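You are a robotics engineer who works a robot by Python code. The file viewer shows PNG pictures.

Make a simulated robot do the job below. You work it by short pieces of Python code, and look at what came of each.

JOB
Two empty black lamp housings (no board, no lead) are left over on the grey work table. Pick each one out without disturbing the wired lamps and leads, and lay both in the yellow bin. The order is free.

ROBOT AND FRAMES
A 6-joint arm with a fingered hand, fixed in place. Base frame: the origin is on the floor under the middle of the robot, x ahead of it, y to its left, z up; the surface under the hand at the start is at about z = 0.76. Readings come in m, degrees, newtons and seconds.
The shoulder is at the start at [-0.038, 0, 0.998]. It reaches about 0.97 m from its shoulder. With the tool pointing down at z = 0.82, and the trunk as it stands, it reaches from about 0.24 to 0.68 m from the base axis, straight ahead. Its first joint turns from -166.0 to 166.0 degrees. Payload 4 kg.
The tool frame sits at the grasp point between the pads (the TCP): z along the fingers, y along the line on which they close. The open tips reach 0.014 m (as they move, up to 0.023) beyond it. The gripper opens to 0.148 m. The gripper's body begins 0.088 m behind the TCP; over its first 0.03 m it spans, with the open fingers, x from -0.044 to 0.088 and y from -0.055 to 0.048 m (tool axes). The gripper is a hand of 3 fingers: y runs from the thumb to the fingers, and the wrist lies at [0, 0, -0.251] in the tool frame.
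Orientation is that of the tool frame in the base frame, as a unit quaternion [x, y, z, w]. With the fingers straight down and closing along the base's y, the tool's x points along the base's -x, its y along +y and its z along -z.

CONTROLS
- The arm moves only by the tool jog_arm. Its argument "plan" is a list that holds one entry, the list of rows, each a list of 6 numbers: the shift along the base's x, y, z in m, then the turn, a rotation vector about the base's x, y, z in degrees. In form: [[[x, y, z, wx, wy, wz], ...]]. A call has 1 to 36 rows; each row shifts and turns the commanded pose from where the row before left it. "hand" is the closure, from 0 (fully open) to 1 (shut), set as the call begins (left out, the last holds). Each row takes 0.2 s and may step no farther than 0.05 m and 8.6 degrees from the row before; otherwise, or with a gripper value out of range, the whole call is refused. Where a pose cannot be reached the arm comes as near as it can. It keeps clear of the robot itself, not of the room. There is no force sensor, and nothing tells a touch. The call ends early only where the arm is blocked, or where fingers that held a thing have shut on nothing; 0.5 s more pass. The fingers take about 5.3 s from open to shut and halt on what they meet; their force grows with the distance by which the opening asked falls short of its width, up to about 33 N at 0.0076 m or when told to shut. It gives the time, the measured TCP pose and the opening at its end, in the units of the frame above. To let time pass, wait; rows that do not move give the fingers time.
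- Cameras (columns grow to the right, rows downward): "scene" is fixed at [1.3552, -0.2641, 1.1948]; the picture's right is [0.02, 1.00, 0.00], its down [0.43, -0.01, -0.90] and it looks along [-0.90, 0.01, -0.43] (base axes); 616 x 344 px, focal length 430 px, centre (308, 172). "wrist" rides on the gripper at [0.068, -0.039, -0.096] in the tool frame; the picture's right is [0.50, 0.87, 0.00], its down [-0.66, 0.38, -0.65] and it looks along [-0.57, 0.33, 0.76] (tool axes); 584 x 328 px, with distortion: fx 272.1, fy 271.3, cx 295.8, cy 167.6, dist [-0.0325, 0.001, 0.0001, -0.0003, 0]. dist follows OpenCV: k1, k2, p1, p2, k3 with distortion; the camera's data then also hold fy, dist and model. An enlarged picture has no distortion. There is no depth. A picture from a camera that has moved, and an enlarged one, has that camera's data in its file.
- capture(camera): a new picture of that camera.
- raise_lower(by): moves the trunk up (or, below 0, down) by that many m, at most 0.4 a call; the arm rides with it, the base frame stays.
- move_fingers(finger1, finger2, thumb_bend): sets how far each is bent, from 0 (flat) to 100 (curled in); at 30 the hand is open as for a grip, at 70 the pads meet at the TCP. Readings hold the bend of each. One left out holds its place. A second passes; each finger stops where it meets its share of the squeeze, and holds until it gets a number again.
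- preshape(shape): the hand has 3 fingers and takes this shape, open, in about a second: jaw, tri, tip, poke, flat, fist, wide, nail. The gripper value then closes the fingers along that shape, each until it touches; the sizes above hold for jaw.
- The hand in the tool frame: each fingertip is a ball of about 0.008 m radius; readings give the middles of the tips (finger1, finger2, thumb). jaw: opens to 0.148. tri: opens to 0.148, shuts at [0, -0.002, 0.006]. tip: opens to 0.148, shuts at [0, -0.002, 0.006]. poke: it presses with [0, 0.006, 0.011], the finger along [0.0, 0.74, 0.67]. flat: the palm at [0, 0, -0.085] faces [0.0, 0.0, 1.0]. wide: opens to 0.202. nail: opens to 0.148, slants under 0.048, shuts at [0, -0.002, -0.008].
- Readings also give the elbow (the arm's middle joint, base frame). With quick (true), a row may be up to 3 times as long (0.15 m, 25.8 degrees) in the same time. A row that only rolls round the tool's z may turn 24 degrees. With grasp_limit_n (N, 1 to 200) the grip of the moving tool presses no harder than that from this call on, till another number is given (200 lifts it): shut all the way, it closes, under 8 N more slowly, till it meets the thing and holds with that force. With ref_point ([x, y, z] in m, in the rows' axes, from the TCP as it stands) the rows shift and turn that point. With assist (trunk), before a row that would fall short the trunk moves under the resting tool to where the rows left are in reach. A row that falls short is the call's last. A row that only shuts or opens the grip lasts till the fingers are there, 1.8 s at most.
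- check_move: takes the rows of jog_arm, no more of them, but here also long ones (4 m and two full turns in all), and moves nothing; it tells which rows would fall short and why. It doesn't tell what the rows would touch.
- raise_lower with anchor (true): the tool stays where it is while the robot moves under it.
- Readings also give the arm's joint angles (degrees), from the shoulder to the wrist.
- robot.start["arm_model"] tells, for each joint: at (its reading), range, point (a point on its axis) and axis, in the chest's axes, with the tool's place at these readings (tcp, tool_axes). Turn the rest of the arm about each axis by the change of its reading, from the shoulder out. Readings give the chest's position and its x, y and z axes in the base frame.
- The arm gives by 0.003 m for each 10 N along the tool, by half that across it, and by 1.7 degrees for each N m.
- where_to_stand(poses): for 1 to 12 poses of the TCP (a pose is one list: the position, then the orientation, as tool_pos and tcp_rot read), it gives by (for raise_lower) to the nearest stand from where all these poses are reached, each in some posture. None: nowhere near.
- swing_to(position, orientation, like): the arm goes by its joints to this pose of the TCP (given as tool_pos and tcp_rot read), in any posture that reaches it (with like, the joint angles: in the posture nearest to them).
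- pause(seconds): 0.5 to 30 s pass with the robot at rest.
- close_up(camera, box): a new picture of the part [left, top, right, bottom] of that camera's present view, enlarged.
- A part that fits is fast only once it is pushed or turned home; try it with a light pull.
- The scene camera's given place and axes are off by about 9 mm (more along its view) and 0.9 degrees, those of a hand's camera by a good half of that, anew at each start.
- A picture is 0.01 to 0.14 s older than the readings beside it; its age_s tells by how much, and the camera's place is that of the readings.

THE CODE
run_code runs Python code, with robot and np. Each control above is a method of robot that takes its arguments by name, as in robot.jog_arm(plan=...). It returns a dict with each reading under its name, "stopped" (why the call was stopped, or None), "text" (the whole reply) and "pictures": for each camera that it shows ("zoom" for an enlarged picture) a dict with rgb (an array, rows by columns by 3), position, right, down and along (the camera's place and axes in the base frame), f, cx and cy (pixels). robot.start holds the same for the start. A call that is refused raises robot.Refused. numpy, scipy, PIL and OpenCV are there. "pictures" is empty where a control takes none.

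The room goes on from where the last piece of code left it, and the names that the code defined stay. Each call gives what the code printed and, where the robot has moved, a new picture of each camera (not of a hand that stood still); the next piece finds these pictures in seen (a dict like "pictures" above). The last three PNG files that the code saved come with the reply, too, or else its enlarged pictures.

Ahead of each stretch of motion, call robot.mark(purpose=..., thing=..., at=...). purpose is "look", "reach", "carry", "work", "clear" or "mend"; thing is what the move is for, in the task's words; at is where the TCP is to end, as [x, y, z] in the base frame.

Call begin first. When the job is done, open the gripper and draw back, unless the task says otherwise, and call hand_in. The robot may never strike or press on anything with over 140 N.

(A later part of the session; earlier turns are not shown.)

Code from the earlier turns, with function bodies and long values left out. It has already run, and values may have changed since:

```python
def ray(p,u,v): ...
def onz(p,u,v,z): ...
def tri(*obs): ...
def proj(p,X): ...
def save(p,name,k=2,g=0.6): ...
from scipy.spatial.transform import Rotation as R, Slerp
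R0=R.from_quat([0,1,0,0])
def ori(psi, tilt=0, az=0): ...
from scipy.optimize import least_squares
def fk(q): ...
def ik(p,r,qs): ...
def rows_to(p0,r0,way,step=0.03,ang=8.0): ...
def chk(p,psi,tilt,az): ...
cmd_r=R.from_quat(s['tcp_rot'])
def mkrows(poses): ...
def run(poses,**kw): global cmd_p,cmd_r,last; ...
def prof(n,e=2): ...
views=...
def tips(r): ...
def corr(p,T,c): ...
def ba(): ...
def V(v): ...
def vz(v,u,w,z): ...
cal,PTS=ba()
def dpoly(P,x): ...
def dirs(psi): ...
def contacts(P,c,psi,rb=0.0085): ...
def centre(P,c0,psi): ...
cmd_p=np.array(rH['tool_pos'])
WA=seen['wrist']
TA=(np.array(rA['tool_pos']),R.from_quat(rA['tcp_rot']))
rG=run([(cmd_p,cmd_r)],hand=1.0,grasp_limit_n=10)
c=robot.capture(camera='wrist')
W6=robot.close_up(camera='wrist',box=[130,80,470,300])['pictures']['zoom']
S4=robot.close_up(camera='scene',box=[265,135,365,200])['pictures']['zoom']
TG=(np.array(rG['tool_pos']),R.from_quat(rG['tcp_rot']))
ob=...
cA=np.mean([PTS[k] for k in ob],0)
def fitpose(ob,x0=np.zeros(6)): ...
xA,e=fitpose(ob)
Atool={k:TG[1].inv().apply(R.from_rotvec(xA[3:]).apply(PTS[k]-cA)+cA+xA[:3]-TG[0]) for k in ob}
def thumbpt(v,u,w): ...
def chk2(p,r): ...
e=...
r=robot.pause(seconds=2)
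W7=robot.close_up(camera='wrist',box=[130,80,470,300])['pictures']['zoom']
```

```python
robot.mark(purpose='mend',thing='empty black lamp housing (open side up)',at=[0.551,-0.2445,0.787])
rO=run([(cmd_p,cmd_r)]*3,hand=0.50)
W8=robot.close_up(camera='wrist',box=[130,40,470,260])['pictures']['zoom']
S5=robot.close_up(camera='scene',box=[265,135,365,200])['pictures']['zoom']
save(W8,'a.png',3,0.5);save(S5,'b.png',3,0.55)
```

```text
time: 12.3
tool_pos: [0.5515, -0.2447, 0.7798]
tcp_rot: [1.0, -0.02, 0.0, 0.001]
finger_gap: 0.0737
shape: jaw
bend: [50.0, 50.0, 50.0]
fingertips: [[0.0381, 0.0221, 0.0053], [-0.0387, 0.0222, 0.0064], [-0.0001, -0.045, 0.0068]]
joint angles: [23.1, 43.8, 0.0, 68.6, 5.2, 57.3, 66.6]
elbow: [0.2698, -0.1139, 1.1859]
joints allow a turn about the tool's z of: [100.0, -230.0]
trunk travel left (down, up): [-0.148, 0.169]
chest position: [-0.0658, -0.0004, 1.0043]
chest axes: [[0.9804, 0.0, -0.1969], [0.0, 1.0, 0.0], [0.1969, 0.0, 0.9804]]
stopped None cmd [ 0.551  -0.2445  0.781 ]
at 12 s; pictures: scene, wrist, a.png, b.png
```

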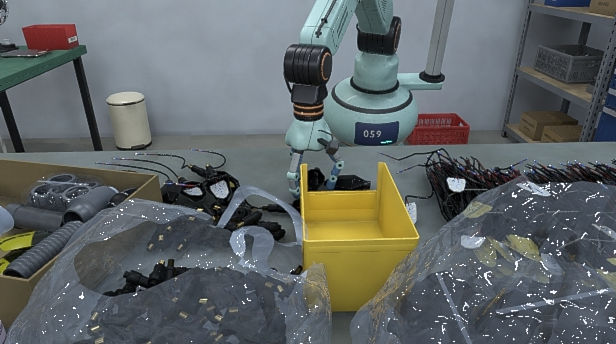

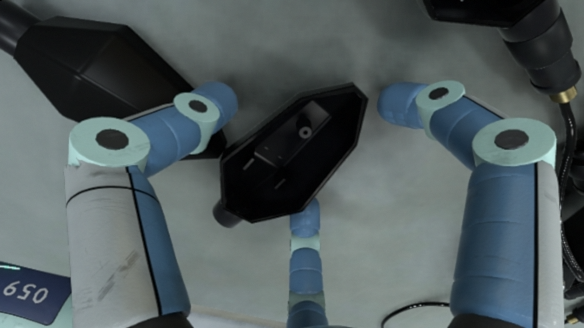

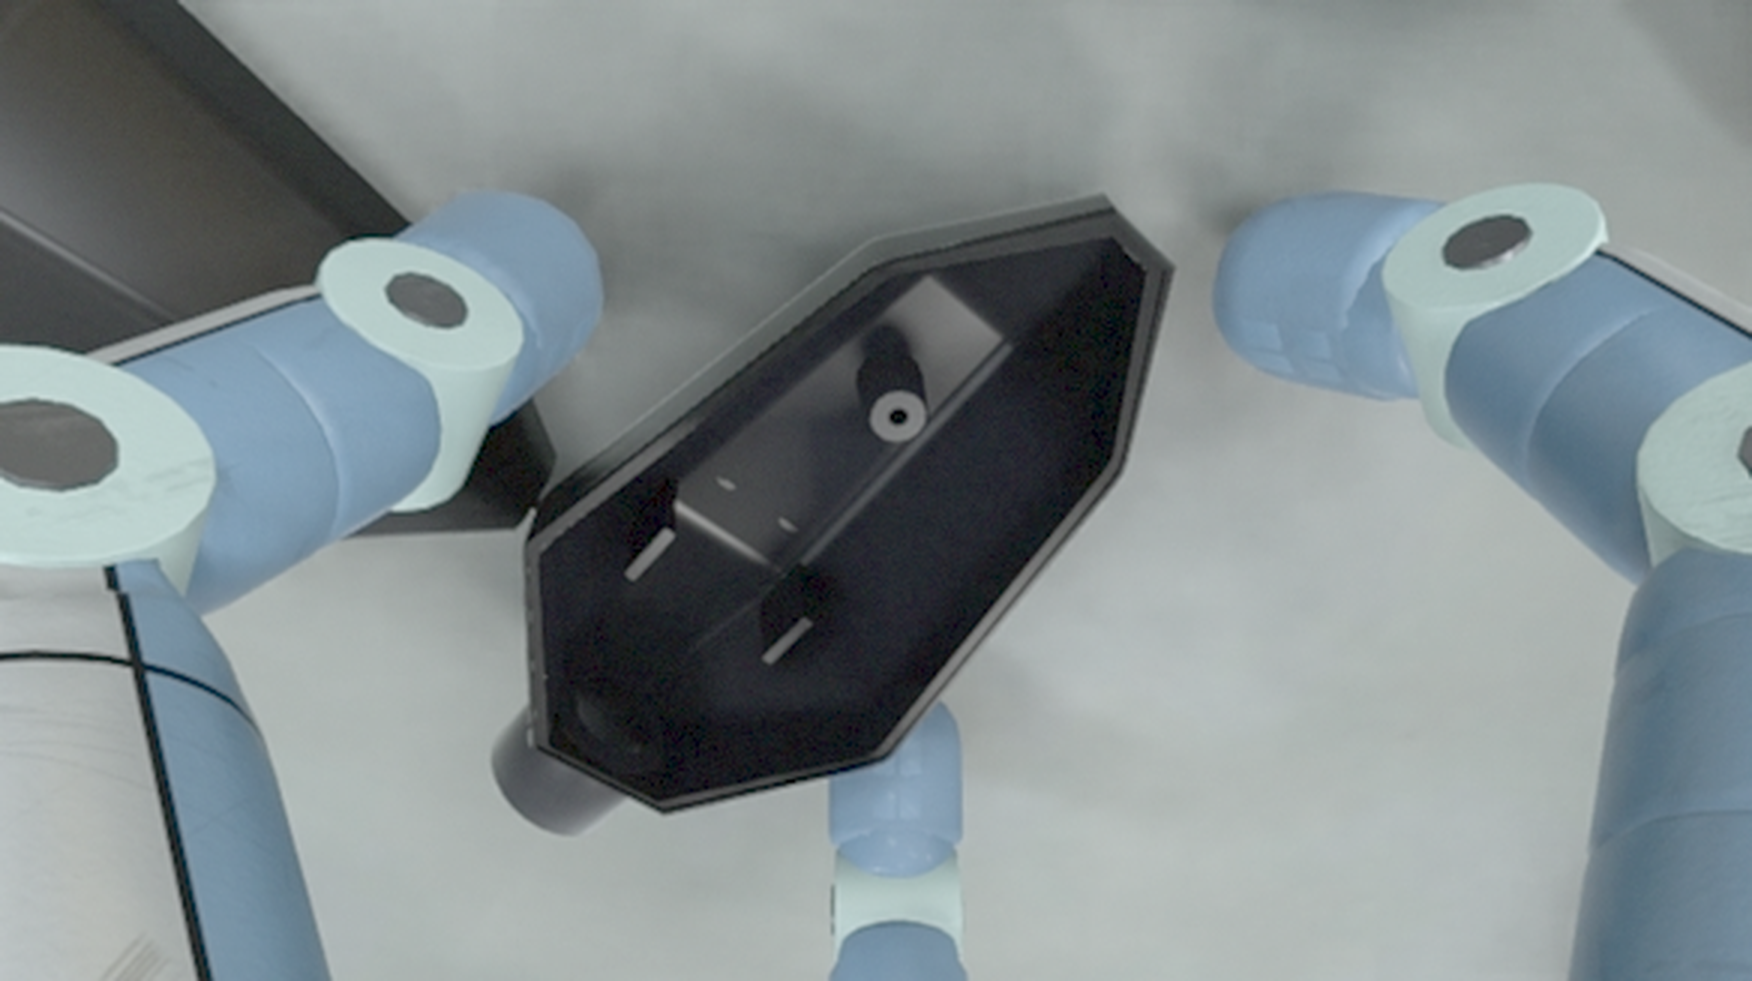

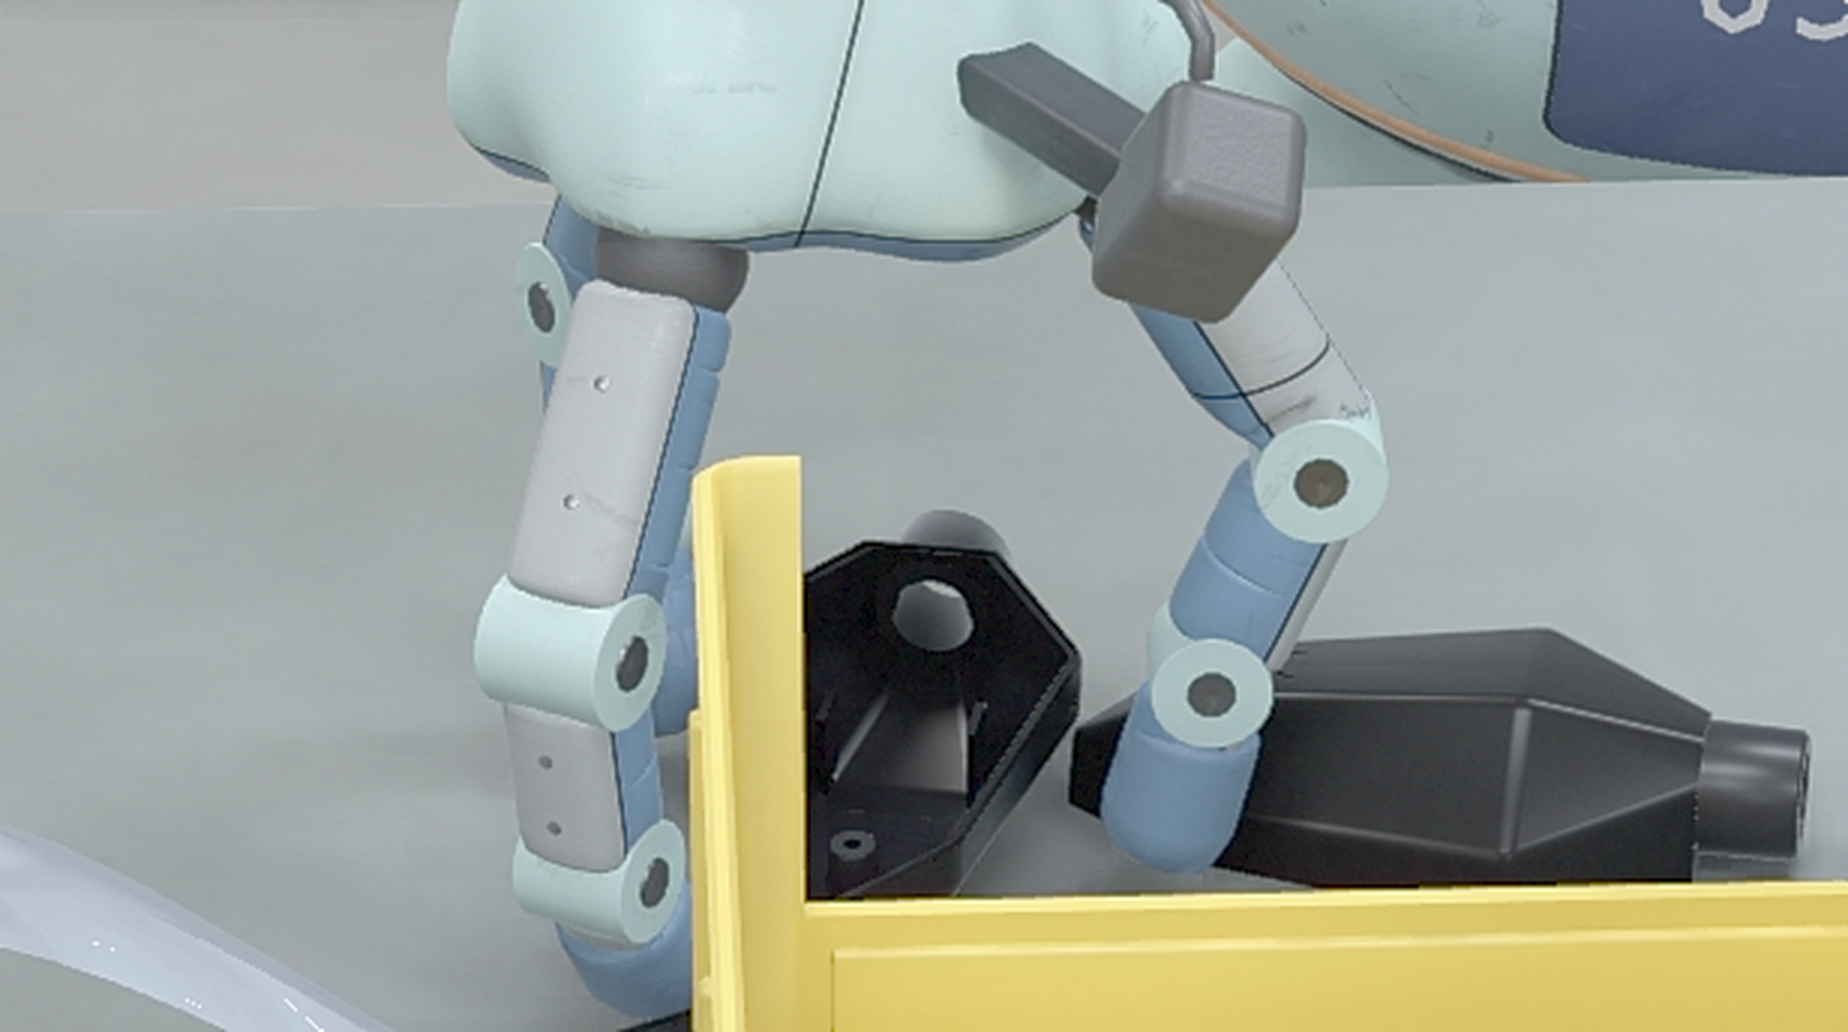

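```python
TO=(np.array(rO['tool_pos']),R.from_quat(rO['tcp_rot']))
views.update({'W8':(W8,TO,3),'S5':(S5,None,3)})
ob2={'A boss':[('W8',898,416),('S5',852,844)],'A wide+':[('W8',525,548),('S5',1081,662)],'A col+':[('W8',531,744),('S5',997,553)],'A col-':[('W8',665,814),('S5',862,541)],'A wide-':[('W8',884,762)],'A mid-':[('W8',1125,466)],'A tip-':[('W8',1171,270)],'A tip+':[('W8',1112,207)],'A mid+':[('W8',874,267)]}
xA,e=fitpose(ob2);print(xA[:3],np.degrees(xA[3:]),e)
A2={k:R.from_rotvec(xA[3:]).apply(PTS[k]-cA)+cA+xA[:3] for k in ob2}
for k,v in A2.items():print(k,v)
order=('col+','wide+','mid+','tip+','tip-','mid-','wide-','col-')
rim=np.array([A2['A '+k] for k in order]);c0=rim.mean(0)
n=np.linalg.svd(rim-c0)[2][2];n*=np.sign(n[2]);ex=(rim[3]+rim[4]-rim[0]-rim[7]);ex-=n*(ex@n);ex/=np.linalg.norm(ex);ey=np.cross(n,ex)
RA=R.from_matrix(np.c_[ex,ey,n]);oA=(rim[0]+rim[7])/2
print('n',n,RA.as_euler('ZYX',degrees=True))
PL=RA.inv().apply(rim-oA)[:,:2];print(PL)
for psi in(-168,-171,-174,-177,-180):
    c=centre(PL,np.array([0.04,-0.006]),psi);cs=contacts(PL,c,psi)
    print(psi,c,[(round(float(a[0]),4),a[2]) for a in cs])
```

```text
[-0.0049 -0.0001 -0.    ] [ 0.0723  0.125  -7.602 ] 1.2402860142325944
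A boss [ 0.5573 -0.2404  0.7711]
A wide+ [ 0.5337 -0.209   0.7868]
A col+ [ 0.5078 -0.219   0.7903]
A col- [ 0.5037 -0.2372  0.7905]
A wide- [ 0.5225 -0.2583  0.7874]
A mid- [ 0.5681 -0.2606  0.7811]
A tip- [ 0.5883 -0.2519  0.7785]
A tip+ [ 0.5905 -0.244   0.7782]
A mid+ [ 0.5761 -0.2268  0.7807]
n [ 0.1372 -0.0205  0.9903] [-13.3691   7.9459  -0.6735]
[[-0.0001  0.0093]
 [ 0.023   0.025 ]
 [ 0.0688  0.0175]
 [ 0.0869  0.0041]
 [ 0.0866 -0.0041]
 [ 0.0688 -0.0172]
 [ 0.0235 -0.0255]
 [ 0.0001 -0.0093]]
-168 [ 0.0458 -0.0062] [(0.0382, (4, 0.53)), (0.0382, (6, 0.05)), (0.0382, (1, 0.29))]
-171 [ 0.0444 -0.0062] [(0.0378, (4, 0.67)), (0.0378, (6, 0.15)), (0.0378, (1, 0.31))]
-174 [ 0.043  -0.0063] [(0.0375, (4, 0.81)), (0.0375, (6, 0.26)), (0.0375, (1, 0.32))]
-177 [ 0.0416 -0.0064] [(0.0373, (4, 0.94)), (0.0373, (6, 0.36)), (0.0373, (1, 0.33))]
-180 [ 0.04   -0.0064] [(0.0372, (4, 1.0)), (0.0372, (6, 0.46)), (0.0372, (1, 0.34))]
at 12 s; pictures: none, as the robot has not moved
```

```python
gp=oA+RA.apply([0.0428,-0.0063,0.0018]);gr=RA*ori(-174.5)
print(gp,np.degrees((gr*TO[1].inv()).as_rotvec()))
ft=np.array(rO['fingertips'])
sl=Slerp([0,1],R.concatenate([TO[1],gr]))
for u in (0,.33,.66,1):
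    L=RA.inv().apply(TO[0]+(gp-TO[0])*u+sl(u).apply(ft)-oA)
    print(u,[round(float(dpoly(PL,l[:2])[0])-0.0085,4) for l in L],L[:,2])
cmd_p=TO[0].copy()
def line(P,Q,n,e=1):
    sl=Slerp([0,1],R.concatenate([cmd_r,Q]))
    return [(cmd_p+(np.array(P)-cmd_p)*u,sl(u)) for u in prof(n,e)]
robot.mark(purpose='mend',thing='empty black lamp housing (open side up)',at=[float(v) for v in gp])
r1=run(line(gp,gr,2))
W9=robot.close_up(camera='wrist',box=[130,40,470,260])['pictures']['zoom']
S6=robot.close_up(camera='scene',box=[265,135,365,200])['pictures']['zoom']
save(W9,'a.png',2,0.5);save(S6,'b.png',2,0.55)
print(RA.inv().apply(tips(r1)-oA))
```

```text
[ 0.5458 -0.2441  0.7863] [ 0.9124  7.9294 -5.5298]
0 [0.007, 0.0028, 0.008] [-0.0035 -0.0152 -0.0114]
0.33 [0.0067, 0.0041, 0.0078] [-0.0035 -0.0117 -0.0092]
0.66 [0.0063, 0.0054, 0.0076] [-0.0035 -0.0083 -0.0071]
1 [0.0058, 0.0066, 0.0073] [-0.0035 -0.0046 -0.005 ]
time: 13.2
tool_pos: [0.5457, -0.2433, 0.7867]
tcp_rot: [0.995, -0.067, -0.07, -0.007]
finger_gap: 0.0737
shape: jaw
bend: [50.0, 50.0, 50.0]
fingertips: [[0.0393, 0.0218, 0.0058], [-0.0387, 0.0222, 0.0064], [-0.0001, -0.045, 0.0068]]
joint angles: [22.6, 48.6, 0.0, 57.8, 2.6, 71.0, 74.3]
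elbow: [0.281, -0.1179, 1.1566]
joints allow a turn about the tool's z of: [90.0, -240.0]
trunk travel left (down, up): [-0.148, 0.169]
chest position: [-0.0659, -0.0004, 1.0043]
chest axes: [[0.9804, 0.0, -0.1968], [0.0, 1.0, 0.0], [0.1968, 0.0, 0.9804]]
stopped None cmd [ 0.5458 -0.2441  0.7863]
[[ 0.0837 -0.0234 -0.0038]
 [ 0.0061 -0.0315 -0.0043]
 [ 0.0379  0.0392 -0.0045]]
at 13 s; pictures: scene, wrist, a.png, b.png
```

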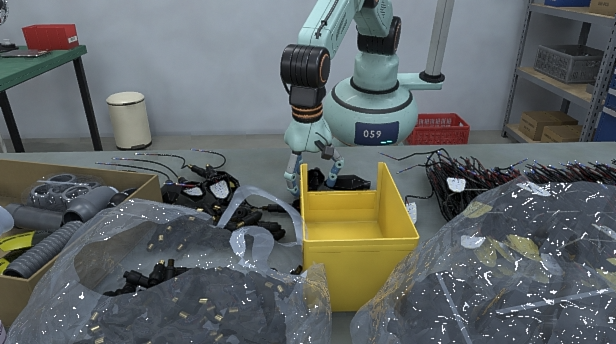

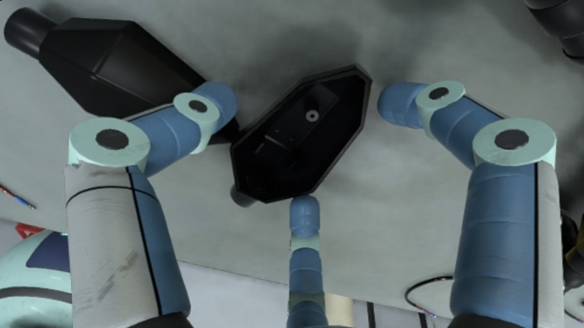

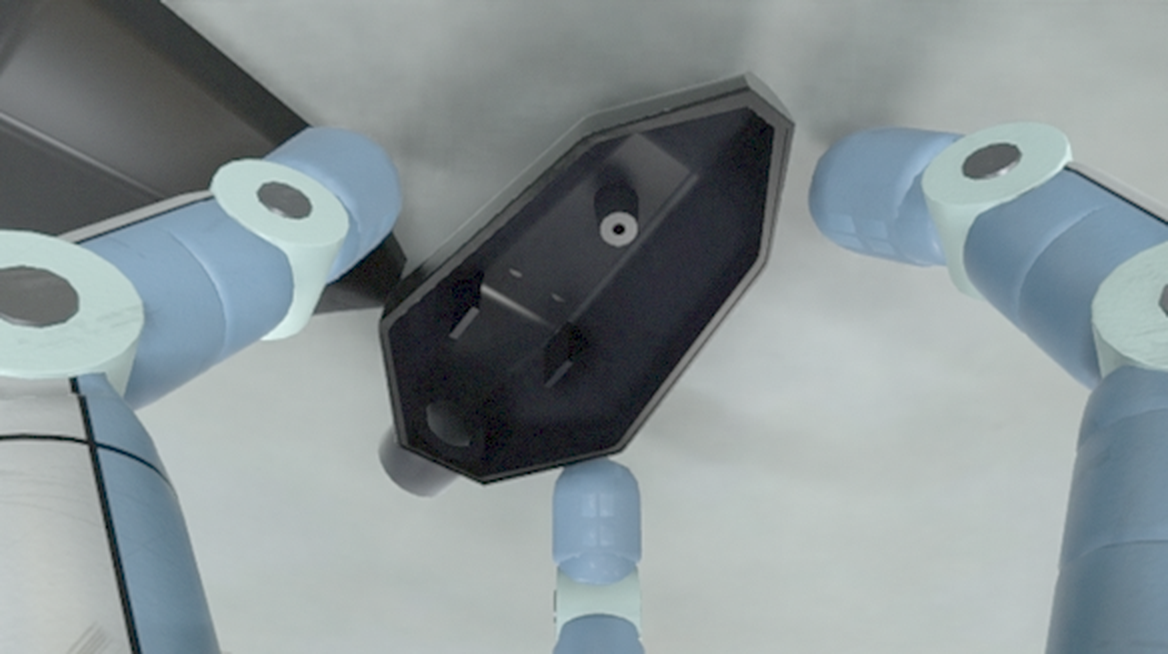

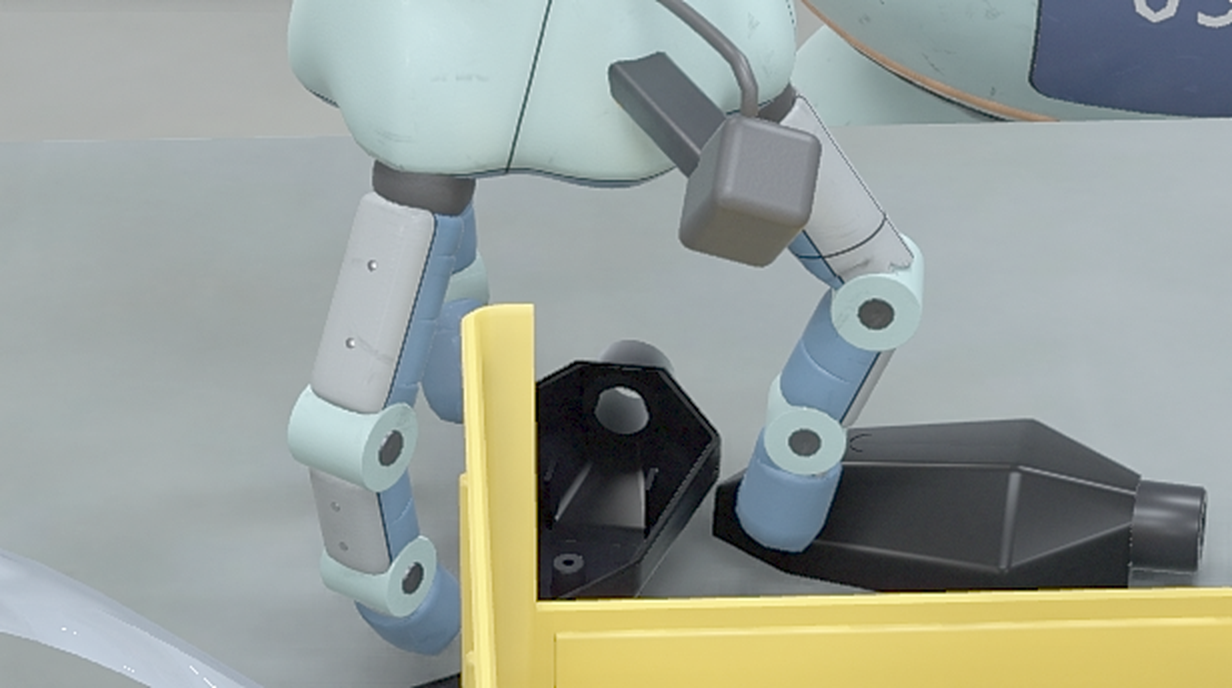

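```python
rG=run([(cmd_p,cmd_r)]*3,hand=0.655,grasp_limit_n=8)
W10=robot.close_up(camera='wrist',box=[130,40,470,260])['pictures']['zoom']
S7=robot.close_up(camera='scene',box=[265,135,365,200])['pictures']['zoom']
save(W10,'a.png',3,0.5);save(S7,'b.png',3,0.55)
print(RA.inv().apply(tips(rG)-oA))
```

```text
time: 14.7
tool_pos: [0.5458, -0.2434, 0.7864]
tcp_rot: [0.995, -0.067, -0.071, -0.006]
finger_gap: 0.055
shape: jaw
bend: [56.0, 55.0, 55.0]
fingertips: [[0.0289, 0.0168, 0.0044], [-0.0312, 0.0186, 0.0063], [-0.0003, -0.0347, 0.0063]]
joint angles: [22.6, 48.6, 0.0, 57.8, 2.6, 70.9, 74.2]
elbow: [0.281, -0.1179, 1.1566]
joints allow a turn about the tool's z of: [90.0, -240.0]
trunk travel left (down, up): [-0.148, 0.169]
chest position: [-0.0658, -0.0004, 1.0043]
chest axes: [[0.9804, 0.0, -0.1969], [0.0, 1.0, 0.0], [0.1969, 0.0, 0.9804]]
stopped None cmd [ 0.5458 -0.2441  0.7863]
[[ 0.073  -0.0196 -0.0026]
 [ 0.0134 -0.0272 -0.0043]
 [ 0.0389  0.0288 -0.0044]]
at 15 s; pictures: scene, wrist, a.png, b.png
```

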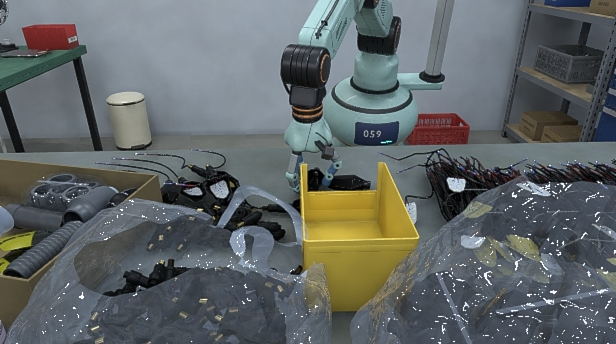

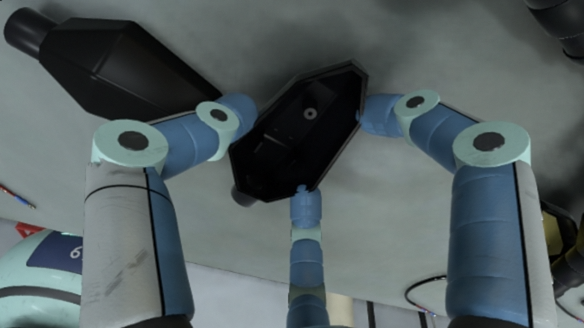

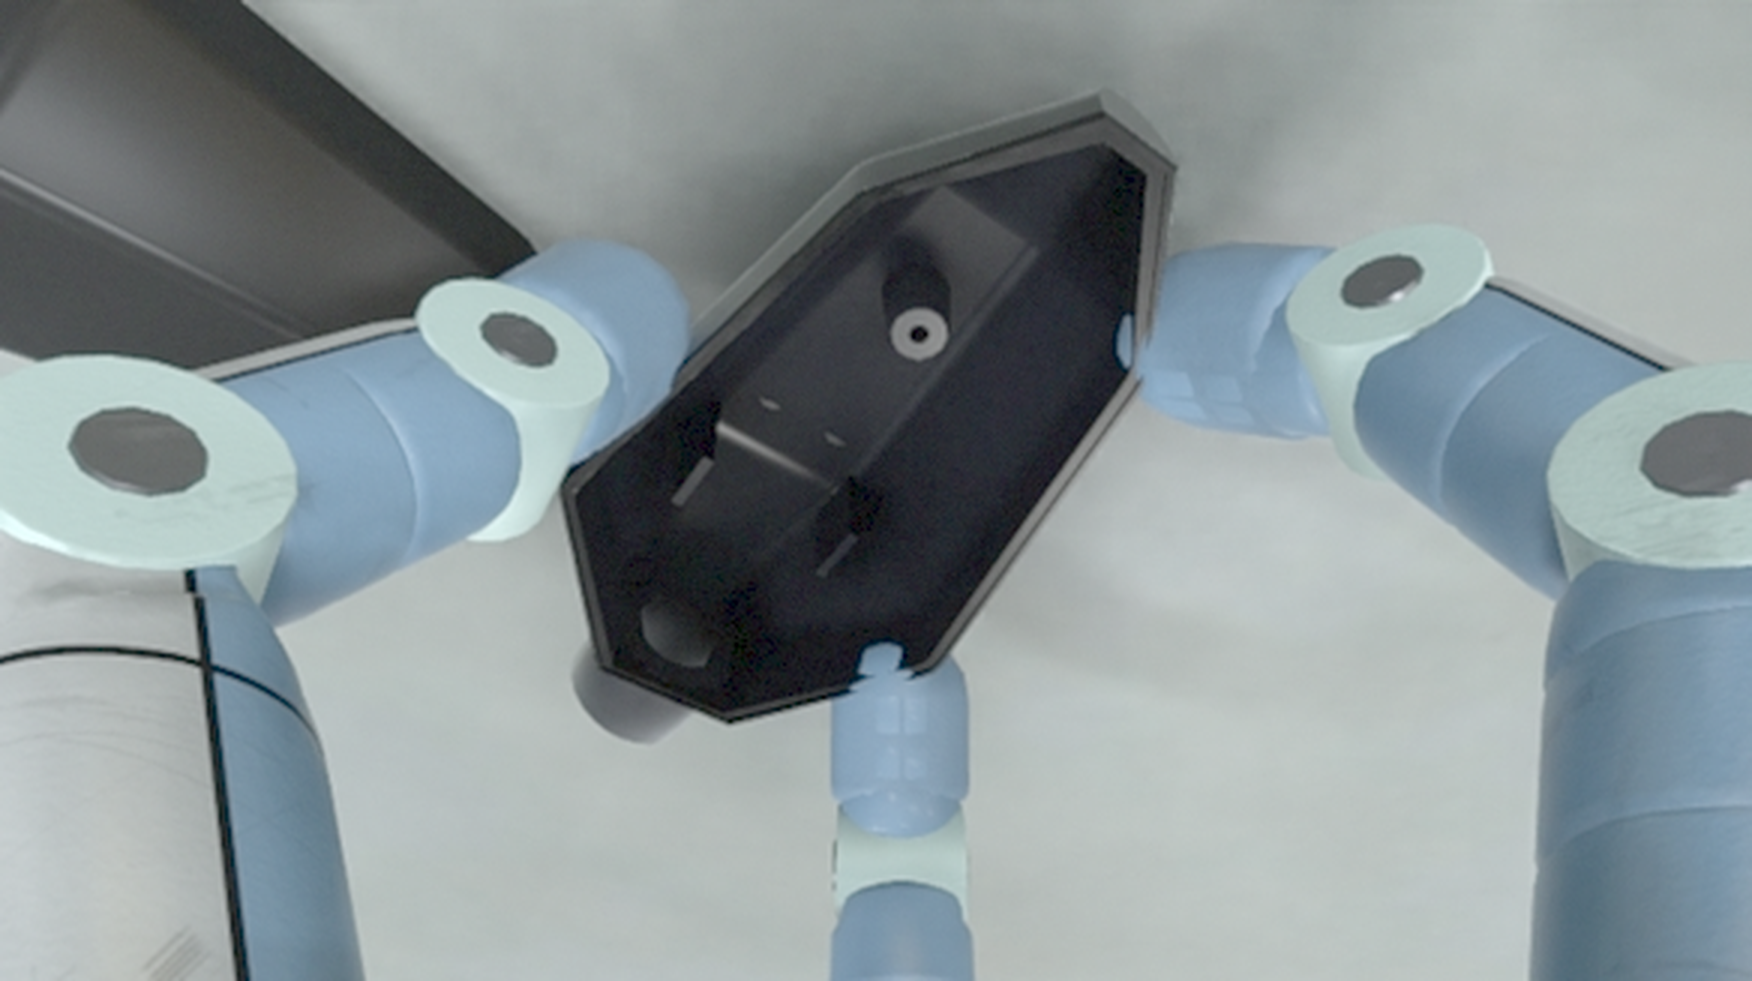

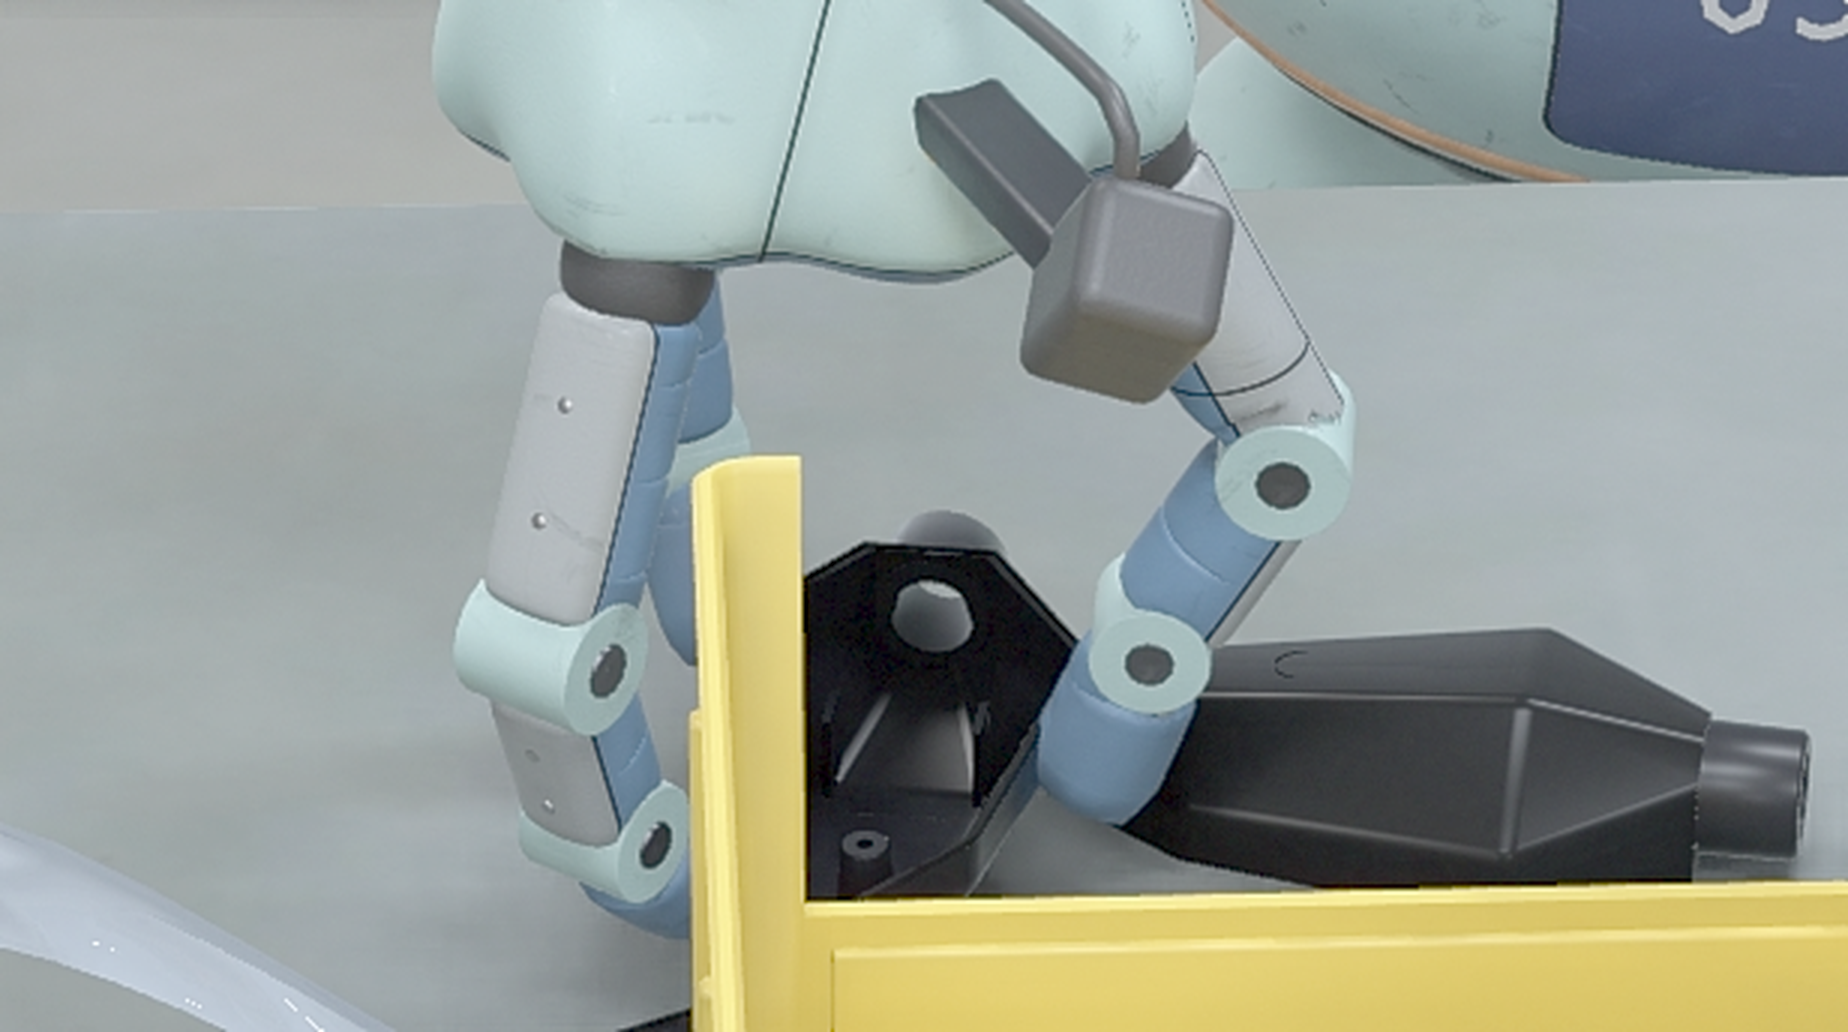

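```python
def handpts(rt):
    k1=np.array([np.interp(rt,[.018,.035,.043,.048],[.057,.063,.0658,.0658]),np.interp(rt,[.018,.043,.048],[-.04,-.0435,-.0455])])
    k2=np.array([np.interp(rt,[.018,.035,.043,.048],[.035,.045,.051,.053]),-.0135]);b=np.array([.037,-.088]);t=np.array([rt,.006])
    out=[]
    for nm,a in(('f1',30),('f2',150),('th',270)):
        d=np.array([np.cos(np.radians(a)),np.sin(np.radians(a)),0]);e=np.array([-d[1],d[0],0]);z=np.array([0,0,1.])
        for A,B,rad,w in((b,k1,.009,.005),(k1,k2,.008,.004),(k2,t,.009,0)):
            for u in np.linspace(0,1,5):
                q=A+(B-A)*u
                for sg in(-1,1):out.append((nm,d*q[0]+z*q[1]+e*w*sg,rad))
        out.append(('palm',d*.034+z*-.1,.017));out.append(('palm',d*.024+z*-.122,.02))
    for zz in(-.115,-.14,-.16,-.18,-.2):out.append(('wrist',np.array([0,0,zz]),.034))
    out.append(('drum',np.array([0,0,-.251]),.06))
    for k in(0.002,0.018):out.append(('cam',np.array([.067,-.041,-.098])-k*np.array([-.57,.33,.76]),.015))
    return out
def objpts(gr,gp,Ro,oo,sg):
    L=[np.r_[p,z*sg] for p in PL for z in(0,-.009)]+[np.array([x,y,z*sg]) for x,y,z in((.023,.011,-.026),(.023,-.011,-.026),(.069,.007,-.02),(.069,-.007,-.02),(-.014,.009,-.009),(-.014,-.009,-.009),(-.014,0,-.018),(-.014,0,0))]
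    return [('obj',gr.inv().apply(Ro.apply(l)+oo-gp),0.0005) for l in L]
BOX={'wall-':([.677,-.2617,.76],[.909,-.258,.8845]),'wall+':([.677,-.119,.76],[.909,-.114,.8845]),'back':([.902,-.26,.76],[.909,-.114,.8845]),'front':([.676,-.26,.76],[.684,-.114,.8295]),
'post-':([.676,-.26,.76],[.682,-.2505,.8845]),'post+':([.676,-.126,.76],[.682,-.114,.8845]),'floor':([.677,-.26,.75],[.909,-.114,.764])}
def clear(P,Q,pts):
    X=P+Q.apply(np.array([p[1] for p in pts]));rad=np.array([p[2] for p in pts]);out={}
    for k,(lo,hi) in BOX.items():
        d=np.linalg.norm(X-np.clip(X,lo,hi),axis=1)-rad;i=d.argmin();out[k]=(round(float(d[i]),4),pts[i][0])
    return out
TG=(np.array(rG['tool_pos']),R.from_quat(rG['tcp_rot']))
OP=objpts(TG[1],TG[0],RA,oA,1)
for x,y,z,psi,t,az in[(.82,-.174,.803,-240,41,0),(.82,-.174,.803,-242,41,0),(.825,-.174,.803,-240,42,0),(.82,-.170,.803,-240,41,5),(.82,-.178,.803,-240,41,-5),(.775,-.174,.797,-240,29,0)]:
    P=np.array([x,y,z]);Q=ori(psi,t,az);print((x,y,z,psi,t,az),ik(P,Q,np.array([15,60,0,35,15,40,130]))[0].round(0))
    print('  ',clear(P,Q,handpts(.043)));print('  obj',clear(P,Q,OP))
robot.mark(purpose='carry',thing='empty black lamp housing (open side up)',at=[0.82,-0.174,0.805])
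rL=run(line(cmd_p+[0,0,0.04],cmd_r,3))
```

```text
(0.82, -0.174, 0.803, -240, 41, 0) [ 14.  64.   0.  32.  20.  34. 124.]
   {'wall-': (0.0092, 'f1'), 'wall+': (0.0088, 'th'), 'back': (0.041, 'th'), 'front': (0.0396, 'palm'), 'post-': (0.0581, 'wrist'), 'post+': (0.0355, 'palm'), 'floor': (0.001, 'f2')}
  obj {'wall-': (0.0441, 'obj'), 'wall+': (-0.0005, 'obj'), 'back': (0.0503, 'obj'), 'front': (0.1171, 'obj'), 'post-': (0.1467, 'obj'), 'post+': (0.1235, 'obj'), 'floor': (0.0089, 'obj')}
(0.82, -0.174, 0.803, -242, 41, 0) [ 14.  64.   0.  32.  20.  34. 126.]
   {'wall-': (0.0091, 'f1'), 'wall+': (0.0069, 'f2'), 'back': (0.0404, 'th'), 'front': (0.0402, 'palm'), 'post-': (0.0581, 'wrist'), 'post+': (0.0353, 'palm'), 'floor': (0.0015, 'f2')}
  obj {'wall-': (0.0434, 'obj'), 'wall+': (-0.0005, 'obj'), 'back': (0.0507, 'obj'), 'front': (0.1174, 'obj'), 'post-': (0.1461, 'obj'), 'post+': (0.1244, 'obj'), 'floor': (0.0093, 'obj')}
(0.825, -0.174, 0.803, -240, 42, 0) [ 14.  65.   0.  30.  21.  34. 124.]
   {'wall-': (0.0092, 'f1'), 'wall+': (0.0088, 'th'), 'back': (0.0363, 'th'), 'front': (0.0423, 'palm'), 'post-': (0.0584, 'wrist'), 'post+': (0.0367, 'wrist'), 'floor': (0.0006, 'f2')}
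  obj {'wall-': (0.0441, 'obj'), 'wall+': (-0.0005, 'obj'), 'back': (0.0452, 'obj'), 'front': (0.1225, 'obj'), 'post-': (0.1511, 'obj'), 'post+': (0.1288, 'obj'), 'floor': (0.0091, 'obj')}
(0.82, -0.17, 0.803, -240, 41, 5) [ 15.  66.   0.  28.  25.  38. 121.]
   {'wall-': (0.0107, 'f1'), 'wall+': (0.0062, 'f2'), 'back': (0.0414, 'th'), 'front': (0.04, 'palm'), 'post-': (0.054, 'wrist'), 'post+': (0.0372, 'palm'), 'floor': (0.0024, 'f2')}
  obj {'wall-': (0.0479, 'obj'), 'wall+': (-0.0005, 'obj'), 'back': (0.0499, 'obj'), 'front': (0.1169, 'obj'), 'post-': (0.1488, 'obj'), 'post+': (0.1224, 'obj'), 'floor': (0.0099, 'obj')}
(0.82, -0.178, 0.803, -240, 41, -5) [ 13.  63.   0.  33.  14.  32. 129.]
   {'wall-': (0.0077, 'f1'), 'wall+': (0.0092, 'th'), 'back': (0.0404, 'th'), 'front': (0.0396, 'palm'), 'post-': (0.061, 'palm'), 'post+': (0.033, 'wrist'), 'floor': (-0.0001, 'f2')}
  obj {'wall-': (0.0399, 'obj'), 'wall+': (0.0019, 'obj'), 'back': (0.0506, 'obj'), 'front': (0.1173, 'obj'), 'post-': (0.1441, 'obj'), 'post+': (0.1247, 'obj'), 'floor': (0.0081, 'obj')}
(0.775, -0.174, 0.797, -240, 29, 0) [ 14.  62.   0.  33.  13.  46. 130.]
   {'wall-': (0.0092, 'f1'), 'wall+': (0.0088, 'th'), 'back': (0.0825, 'th'), 'front': (0.0089, 'f2'), 'post-': (0.0445, 'palm'), 'post+': (0.0175, 'f2'), 'floor': (0.0007, 'f2')}
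  obj {'wall-': (0.0441, 'obj'), 'wall+': (-0.0005, 'obj'), 'back': (0.0934, 'obj'), 'front': (0.0687, 'obj'), 'post-': (0.1051, 'obj'), 'post+': (0.0748, 'obj'), 'floor': (0.0018, 'obj')}
time: 15.8
tool_pos: [0.5447, -0.2447, 0.8271]
tcp_rot: [0.995, -0.067, -0.07, -0.006]
finger_gap: 0.0553
shape: jaw
bend: [56.0, 55.0, 55.0]
fingertips: [[0.0289, 0.0168, 0.0044], [-0.0312, 0.0186, 0.0063], [-0.0003, -0.0347, 0.0063]]
joint angles: [22.9, 45.7, 0.0, 56.7, 2.5, 74.9, 74.1]
elbow: [0.2753, -0.1169, 1.1746]
joints allow a turn about the tool's z of: [90.0, -240.0]
trunk travel left (down, up): [-0.148, 0.169]
chest position: [-0.0658, -0.0005, 1.0043]
chest axes: [[0.9804, 0.0, -0.197], [0.0, 1.0, 0.0001], [0.197, -0.0001, 0.9804]]
stopped None cmd [ 0.5458 -0.2441  0.8263]
at 16 s; pictures: scene, wrist
```

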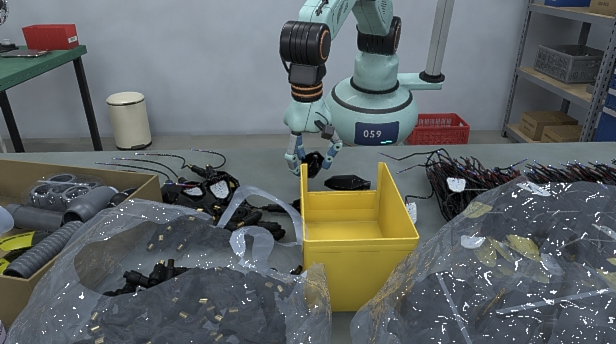

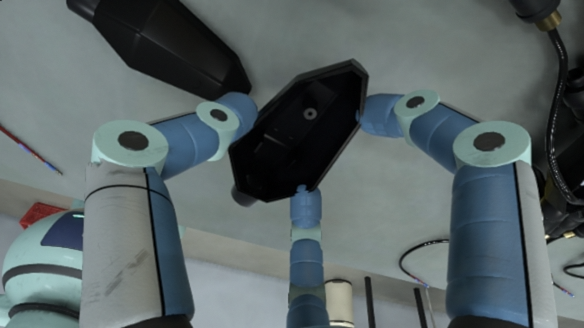

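```python
HP=handpts(.042);HC=handpts(.035)
def minc(P,Q,pts,skip=('floor',)):
    c=clear(P,Q,pts);k=min((k for k in c if k not in skip),key=lambda k:c[k][0]);return c[k][0],k,c[k][1]
res=[]
for psi in range(-245,-205,5):
    for az in range(-25,6,5):
        best=None
        for y in np.arange(-0.205,-0.168,0.001):
            P=np.array([.825,y,.805]);Q=ori(psi,42,az);m=minc(P,Q,HP+OP)
            if best is None or m[0]>best[0][0]:best=(m,psi,az,round(float(y),3),clear(P,Q,HP+OP)['floor'])
        res.append(best)
res.sort(key=lambda b:-b[0][0])
for b in res[:14]:print(b,ik(np.array([.825,b[3],.805]),ori(b[1],42,b[2]),np.array([15,60,0,35,15,40,130]))[0].round(0))
```

```text
((0.0085, 'wall+', 'obj'), -245, -15, -0.183, (0.0011, 'f2')) [ 11.  64.   0.  32.  -2.  31. 146.]
((0.0081, 'wall+', 'wrist'), -245, -20, -0.187, (0.0004, 'f2')) [ 11.  65.   0.  30.  -9.  33. 151.]
((0.008, 'wall-', 'f1'), -240, -20, -0.187, (-0.0001, 'f2')) [ 11.  65.   0.  30.  -9.  33. 146.]
((0.0079, 'wall-', 'f1'), -240, -15, -0.184, (0.0004, 'f2')) [ 12.  64.   0.  32.  -2.  31. 141.]
((0.0069, 'wall-', 'f1'), -240, -10, -0.182, (0.0011, 'f2')) [ 13.  64.   0.  32.   7.  31. 134.]
((0.0067, 'wall-', 'f1'), -235, -25, -0.192, (-0.0006, 'f2')) [ 10.  68.   0.  25. -15.  37. 145.]
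((0.0064, 'wall-', 'f1'), -245, -25, -0.192, (-0.0001, 'f2')) [ 10.  68.   0.  25. -15.  37. 155.]
((0.0063, 'wall-', 'f1'), -240, -25, -0.192, (-0.0005, 'obj')) [ 10.  68.   0.  25. -15.  37. 150.]
((0.0063, 'wall-', 'f1'), -235, -20, -0.189, (-0.0005, 'obj')) [ 11.  65.   0.  29.  -9.  33. 141.]
((0.0062, 'wall+', 'obj'), -245, -10, -0.182, (0.0021, 'f2')) [ 13.  64.   0.  32.   7.  31. 139.]
((0.006, 'wall-', 'f1'), -235, -15, -0.186, (-0.0001, 'f2')) [ 12.  64.   0.  31.  -1.  31. 135.]
((0.0059, 'wall-', 'f1'), -235, -10, -0.183, (0.0004, 'f2')) [ 13.  64.   0.  32.   7.  31. 129.]
((0.0053, 'wall+', 'th'), -230, -25, -0.194, (-0.0005, 'obj')) [ 10.  68.   0.  24. -14.  37. 139.]
((0.0051, 'wall+', 'obj'), -235, -5, -0.18, (0.0011, 'f2')) [ 14.  64.   0.  31.  14.  32. 123.]
at 16 s; pictures: none, as the robot has not moved
```

```python
from scipy.interpolate import PchipInterpolator as PI
def par(Q,psi0):
    z=Q.apply([0,0,1]);t=np.degrees(np.arccos(np.clip(-z[2],-1,1)));az=np.degrees(np.arctan2(z[1],z[0]))
    L=ori(0,t,az)*R0.inv();psi=np.degrees((L.inv()*Q*R0.inv()).as_rotvec()[2]);psi=psi0+(psi-psi0+180)%360-180
    return psi,t,az
def wp(p,psi,t,az): return np.r_[p,psi,t*np.cos(np.radians(az)),t*np.sin(np.radians(az))]
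def unw(w): return w[:3],ori(w[3],np.hypot(w[4],w[5]),np.degrees(np.arctan2(w[5],w[4])))
def path(W,step=0.024,ang=7.0,e=2):
    W=np.array(W);d=[max(np.linalg.norm(b[:3]-a[:3])/step,np.linalg.norm(b[3:]-a[3:])/ang) for a,b in zip(W,W[1:])]
    t=np.r_[0,np.cumsum(d)];f=PI(t/t[-1],W);n=int(np.ceil(t[-1]))+e
    return [unw(f(u)) for u in prof(n,e)]
def report(poses,pts):
    q=np.array(last['joint angles'])
    for P,Q in poses:
        q,e=ik(P,Q,q);print(P,minc(P,Q,pts,()),q.round(0),round(e,1))
    rows=np.array(mkrows(poses));print(len(rows),np.linalg.norm(rows[:,:3],axis=1).max(),np.linalg.norm(rows[:,3:],axis=1).max())
    print(robot.check_move(plan=[rows.tolist()])['text'])
W=[wp(cmd_p,*par(cmd_r,-188)),wp([.562,-.232,.89],-198,0,0),wp([.64,-.196,.934],-226,14,-15),wp([.735,-.181,.925],-243,29,-15),wp([.795,-.1828,.868],-244,39,-15),wp([.825,-.1835,.807],-244,42,-15)]
poses=path(W);report(poses,HC+OP)
```

```text
[ 0.5465 -0.243   0.8353] (0.0556, 'post-', 'cam') [23. 44.  0. 58.  3. 74. 75.] 0.0
[ 0.5491 -0.2407  0.8526] (0.0659, 'post-', 'f1') [23. 42.  0. 59.  3. 73. 77.] 0.0
[ 0.5553 -0.2363  0.8754] (0.0698, 'post-', 'f1') [23. 39.  0. 61.  4. 72. 81.] 0.0
[ 0.5633 -0.2312  0.892 ] (0.0684, 'post-', 'obj') [22. 37.  0. 62.  5. 70. 85.] 0.0
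[ 0.5753 -0.224   0.9058] (0.0593, 'post-', 'obj') [22. 36.  0. 62.  5. 68. 91.] 0.0
[ 0.5918 -0.2151  0.9183] (0.0526, 'post-', 'obj') [21. 35.  0. 61.  5. 67. 99.] 0.0
[ 0.6111 -0.2061  0.928 ] (0.0511, 'post-', 'obj') [ 19.  35.   0.  60.   5.  65. 107.] 0.0
[ 0.6313 -0.1985  0.9334] (0.0498, 'post-', 'obj') [ 18.  36.   0.  58.   4.  63. 115.] 0.0
[ 0.6518 -0.1932  0.9338] (0.0464, 'post-', 'f1') [ 17.  37.   0.  57.   4.  60. 121.] 0.0
[ 0.6753 -0.1882  0.9325] (0.0259, 'post+', 'obj') [ 16.  38.   0.  55.   4.  56. 128.] 0.0
[ 0.6999 -0.184   0.9303] (0.0181, 'post+', 'obj') [ 15.  40.   0.  53.   3.  53. 134.] 0.0
[ 0.7233 -0.1814  0.9271] (0.0153, 'wall+', 'obj') [ 14.  42.   0.  50.   2.  49. 138.] 0.0
[ 0.7435 -0.1811  0.9221] (0.0118, 'wall+', 'obj') [ 13.  44.   0.  48.   2.  46. 140.] 0.0
[ 0.7621 -0.1815  0.9087] (0.0072, 'wall+', 'obj') [ 13.  46.   0.  47.   1.  42. 141.] 0.0
[ 0.7792 -0.1822  0.8897] (0.0074, 'wall+', 'obj') [ 13.  49.   0.  46.   1.  37. 142.] 0.0
[ 0.7938 -0.1828  0.8698] (0.0081, 'wall+', 'obj') [ 12.  52.   0.  44.   0.  34. 143.] 0.0
[ 0.8059 -0.1831  0.8506] (0.0085, 'wall+', 'obj') [ 12.  56.   0.  41.  -1.  32. 144.] 0.0
[ 0.8165 -0.1833  0.8296] (0.0089, 'wall+', 'obj') [ 12.  60.   0.  37.  -1.  31. 144.] 0.0
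[ 0.8224 -0.1835  0.8147] (0.0091, 'wall+', 'obj') [ 12.  62.   0.  34.  -1.  31. 144.] 0.0
[ 0.825  -0.1835  0.807 ] (0.0074, 'floor', 'f2') [ 11.  64.   0.  32.  -2.  31. 145.] 0.0
20 0.02556487429371577 7.4377218618179155
every row is in reach
fingertips at the last pose, as now bent (base frame): [[0.824, -0.217, 0.808], [0.807, -0.166, 0.78], [0.853, -0.167, 0.82]]
at 16 s; pictures: scene, wrist
```

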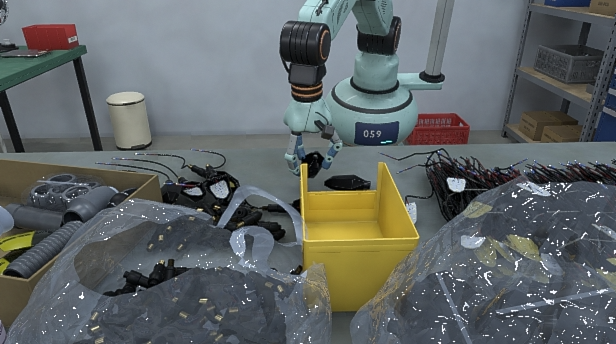

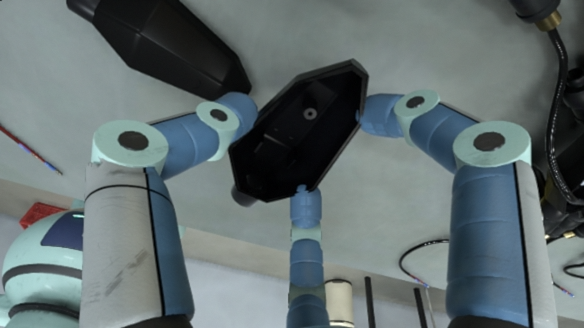

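```python
robot.mark(purpose='carry',thing='empty black lamp housing (open side up)',at=[0.825,-0.1835,0.807])
rP=run(poses)
S8=robot.close_up(camera='scene',box=[270,140,450,255])['pictures']['zoom']
save(S8,'a.png',2,0.8)
```

```text
time: 20.3
tool_pos: [0.8246, -0.1826, 0.8066]
tcp_rot: [0.792, -0.494, 0.341, -0.106]
finger_gap: 0.0547
shape: jaw
bend: [56.0, 55.0, 55.0]
fingertips: [[0.0293, 0.0171, 0.0041], [-0.0311, 0.0181, 0.005], [-0.0003, -0.0347, 0.0063]]
joint angles: [11.6, 64.3, 0.0, 31.1, -0.9, 31.6, 144.0]
elbow: [0.3282, -0.07, 1.0564]
joints allow a turn about the tool's z of: [20.0, -310.0]
trunk travel left (down, up): [-0.148, 0.169]
chest position: [-0.0658, -0.0004, 1.0043]
chest axes: [[0.9804, 0.0, -0.1969], [0.0, 1.0, 0.0], [0.1969, 0.0, 0.9804]]
stopped None cmd [ 0.825  -0.1835  0.807 ]
at 20 s; pictures: scene, wrist, a.png
```

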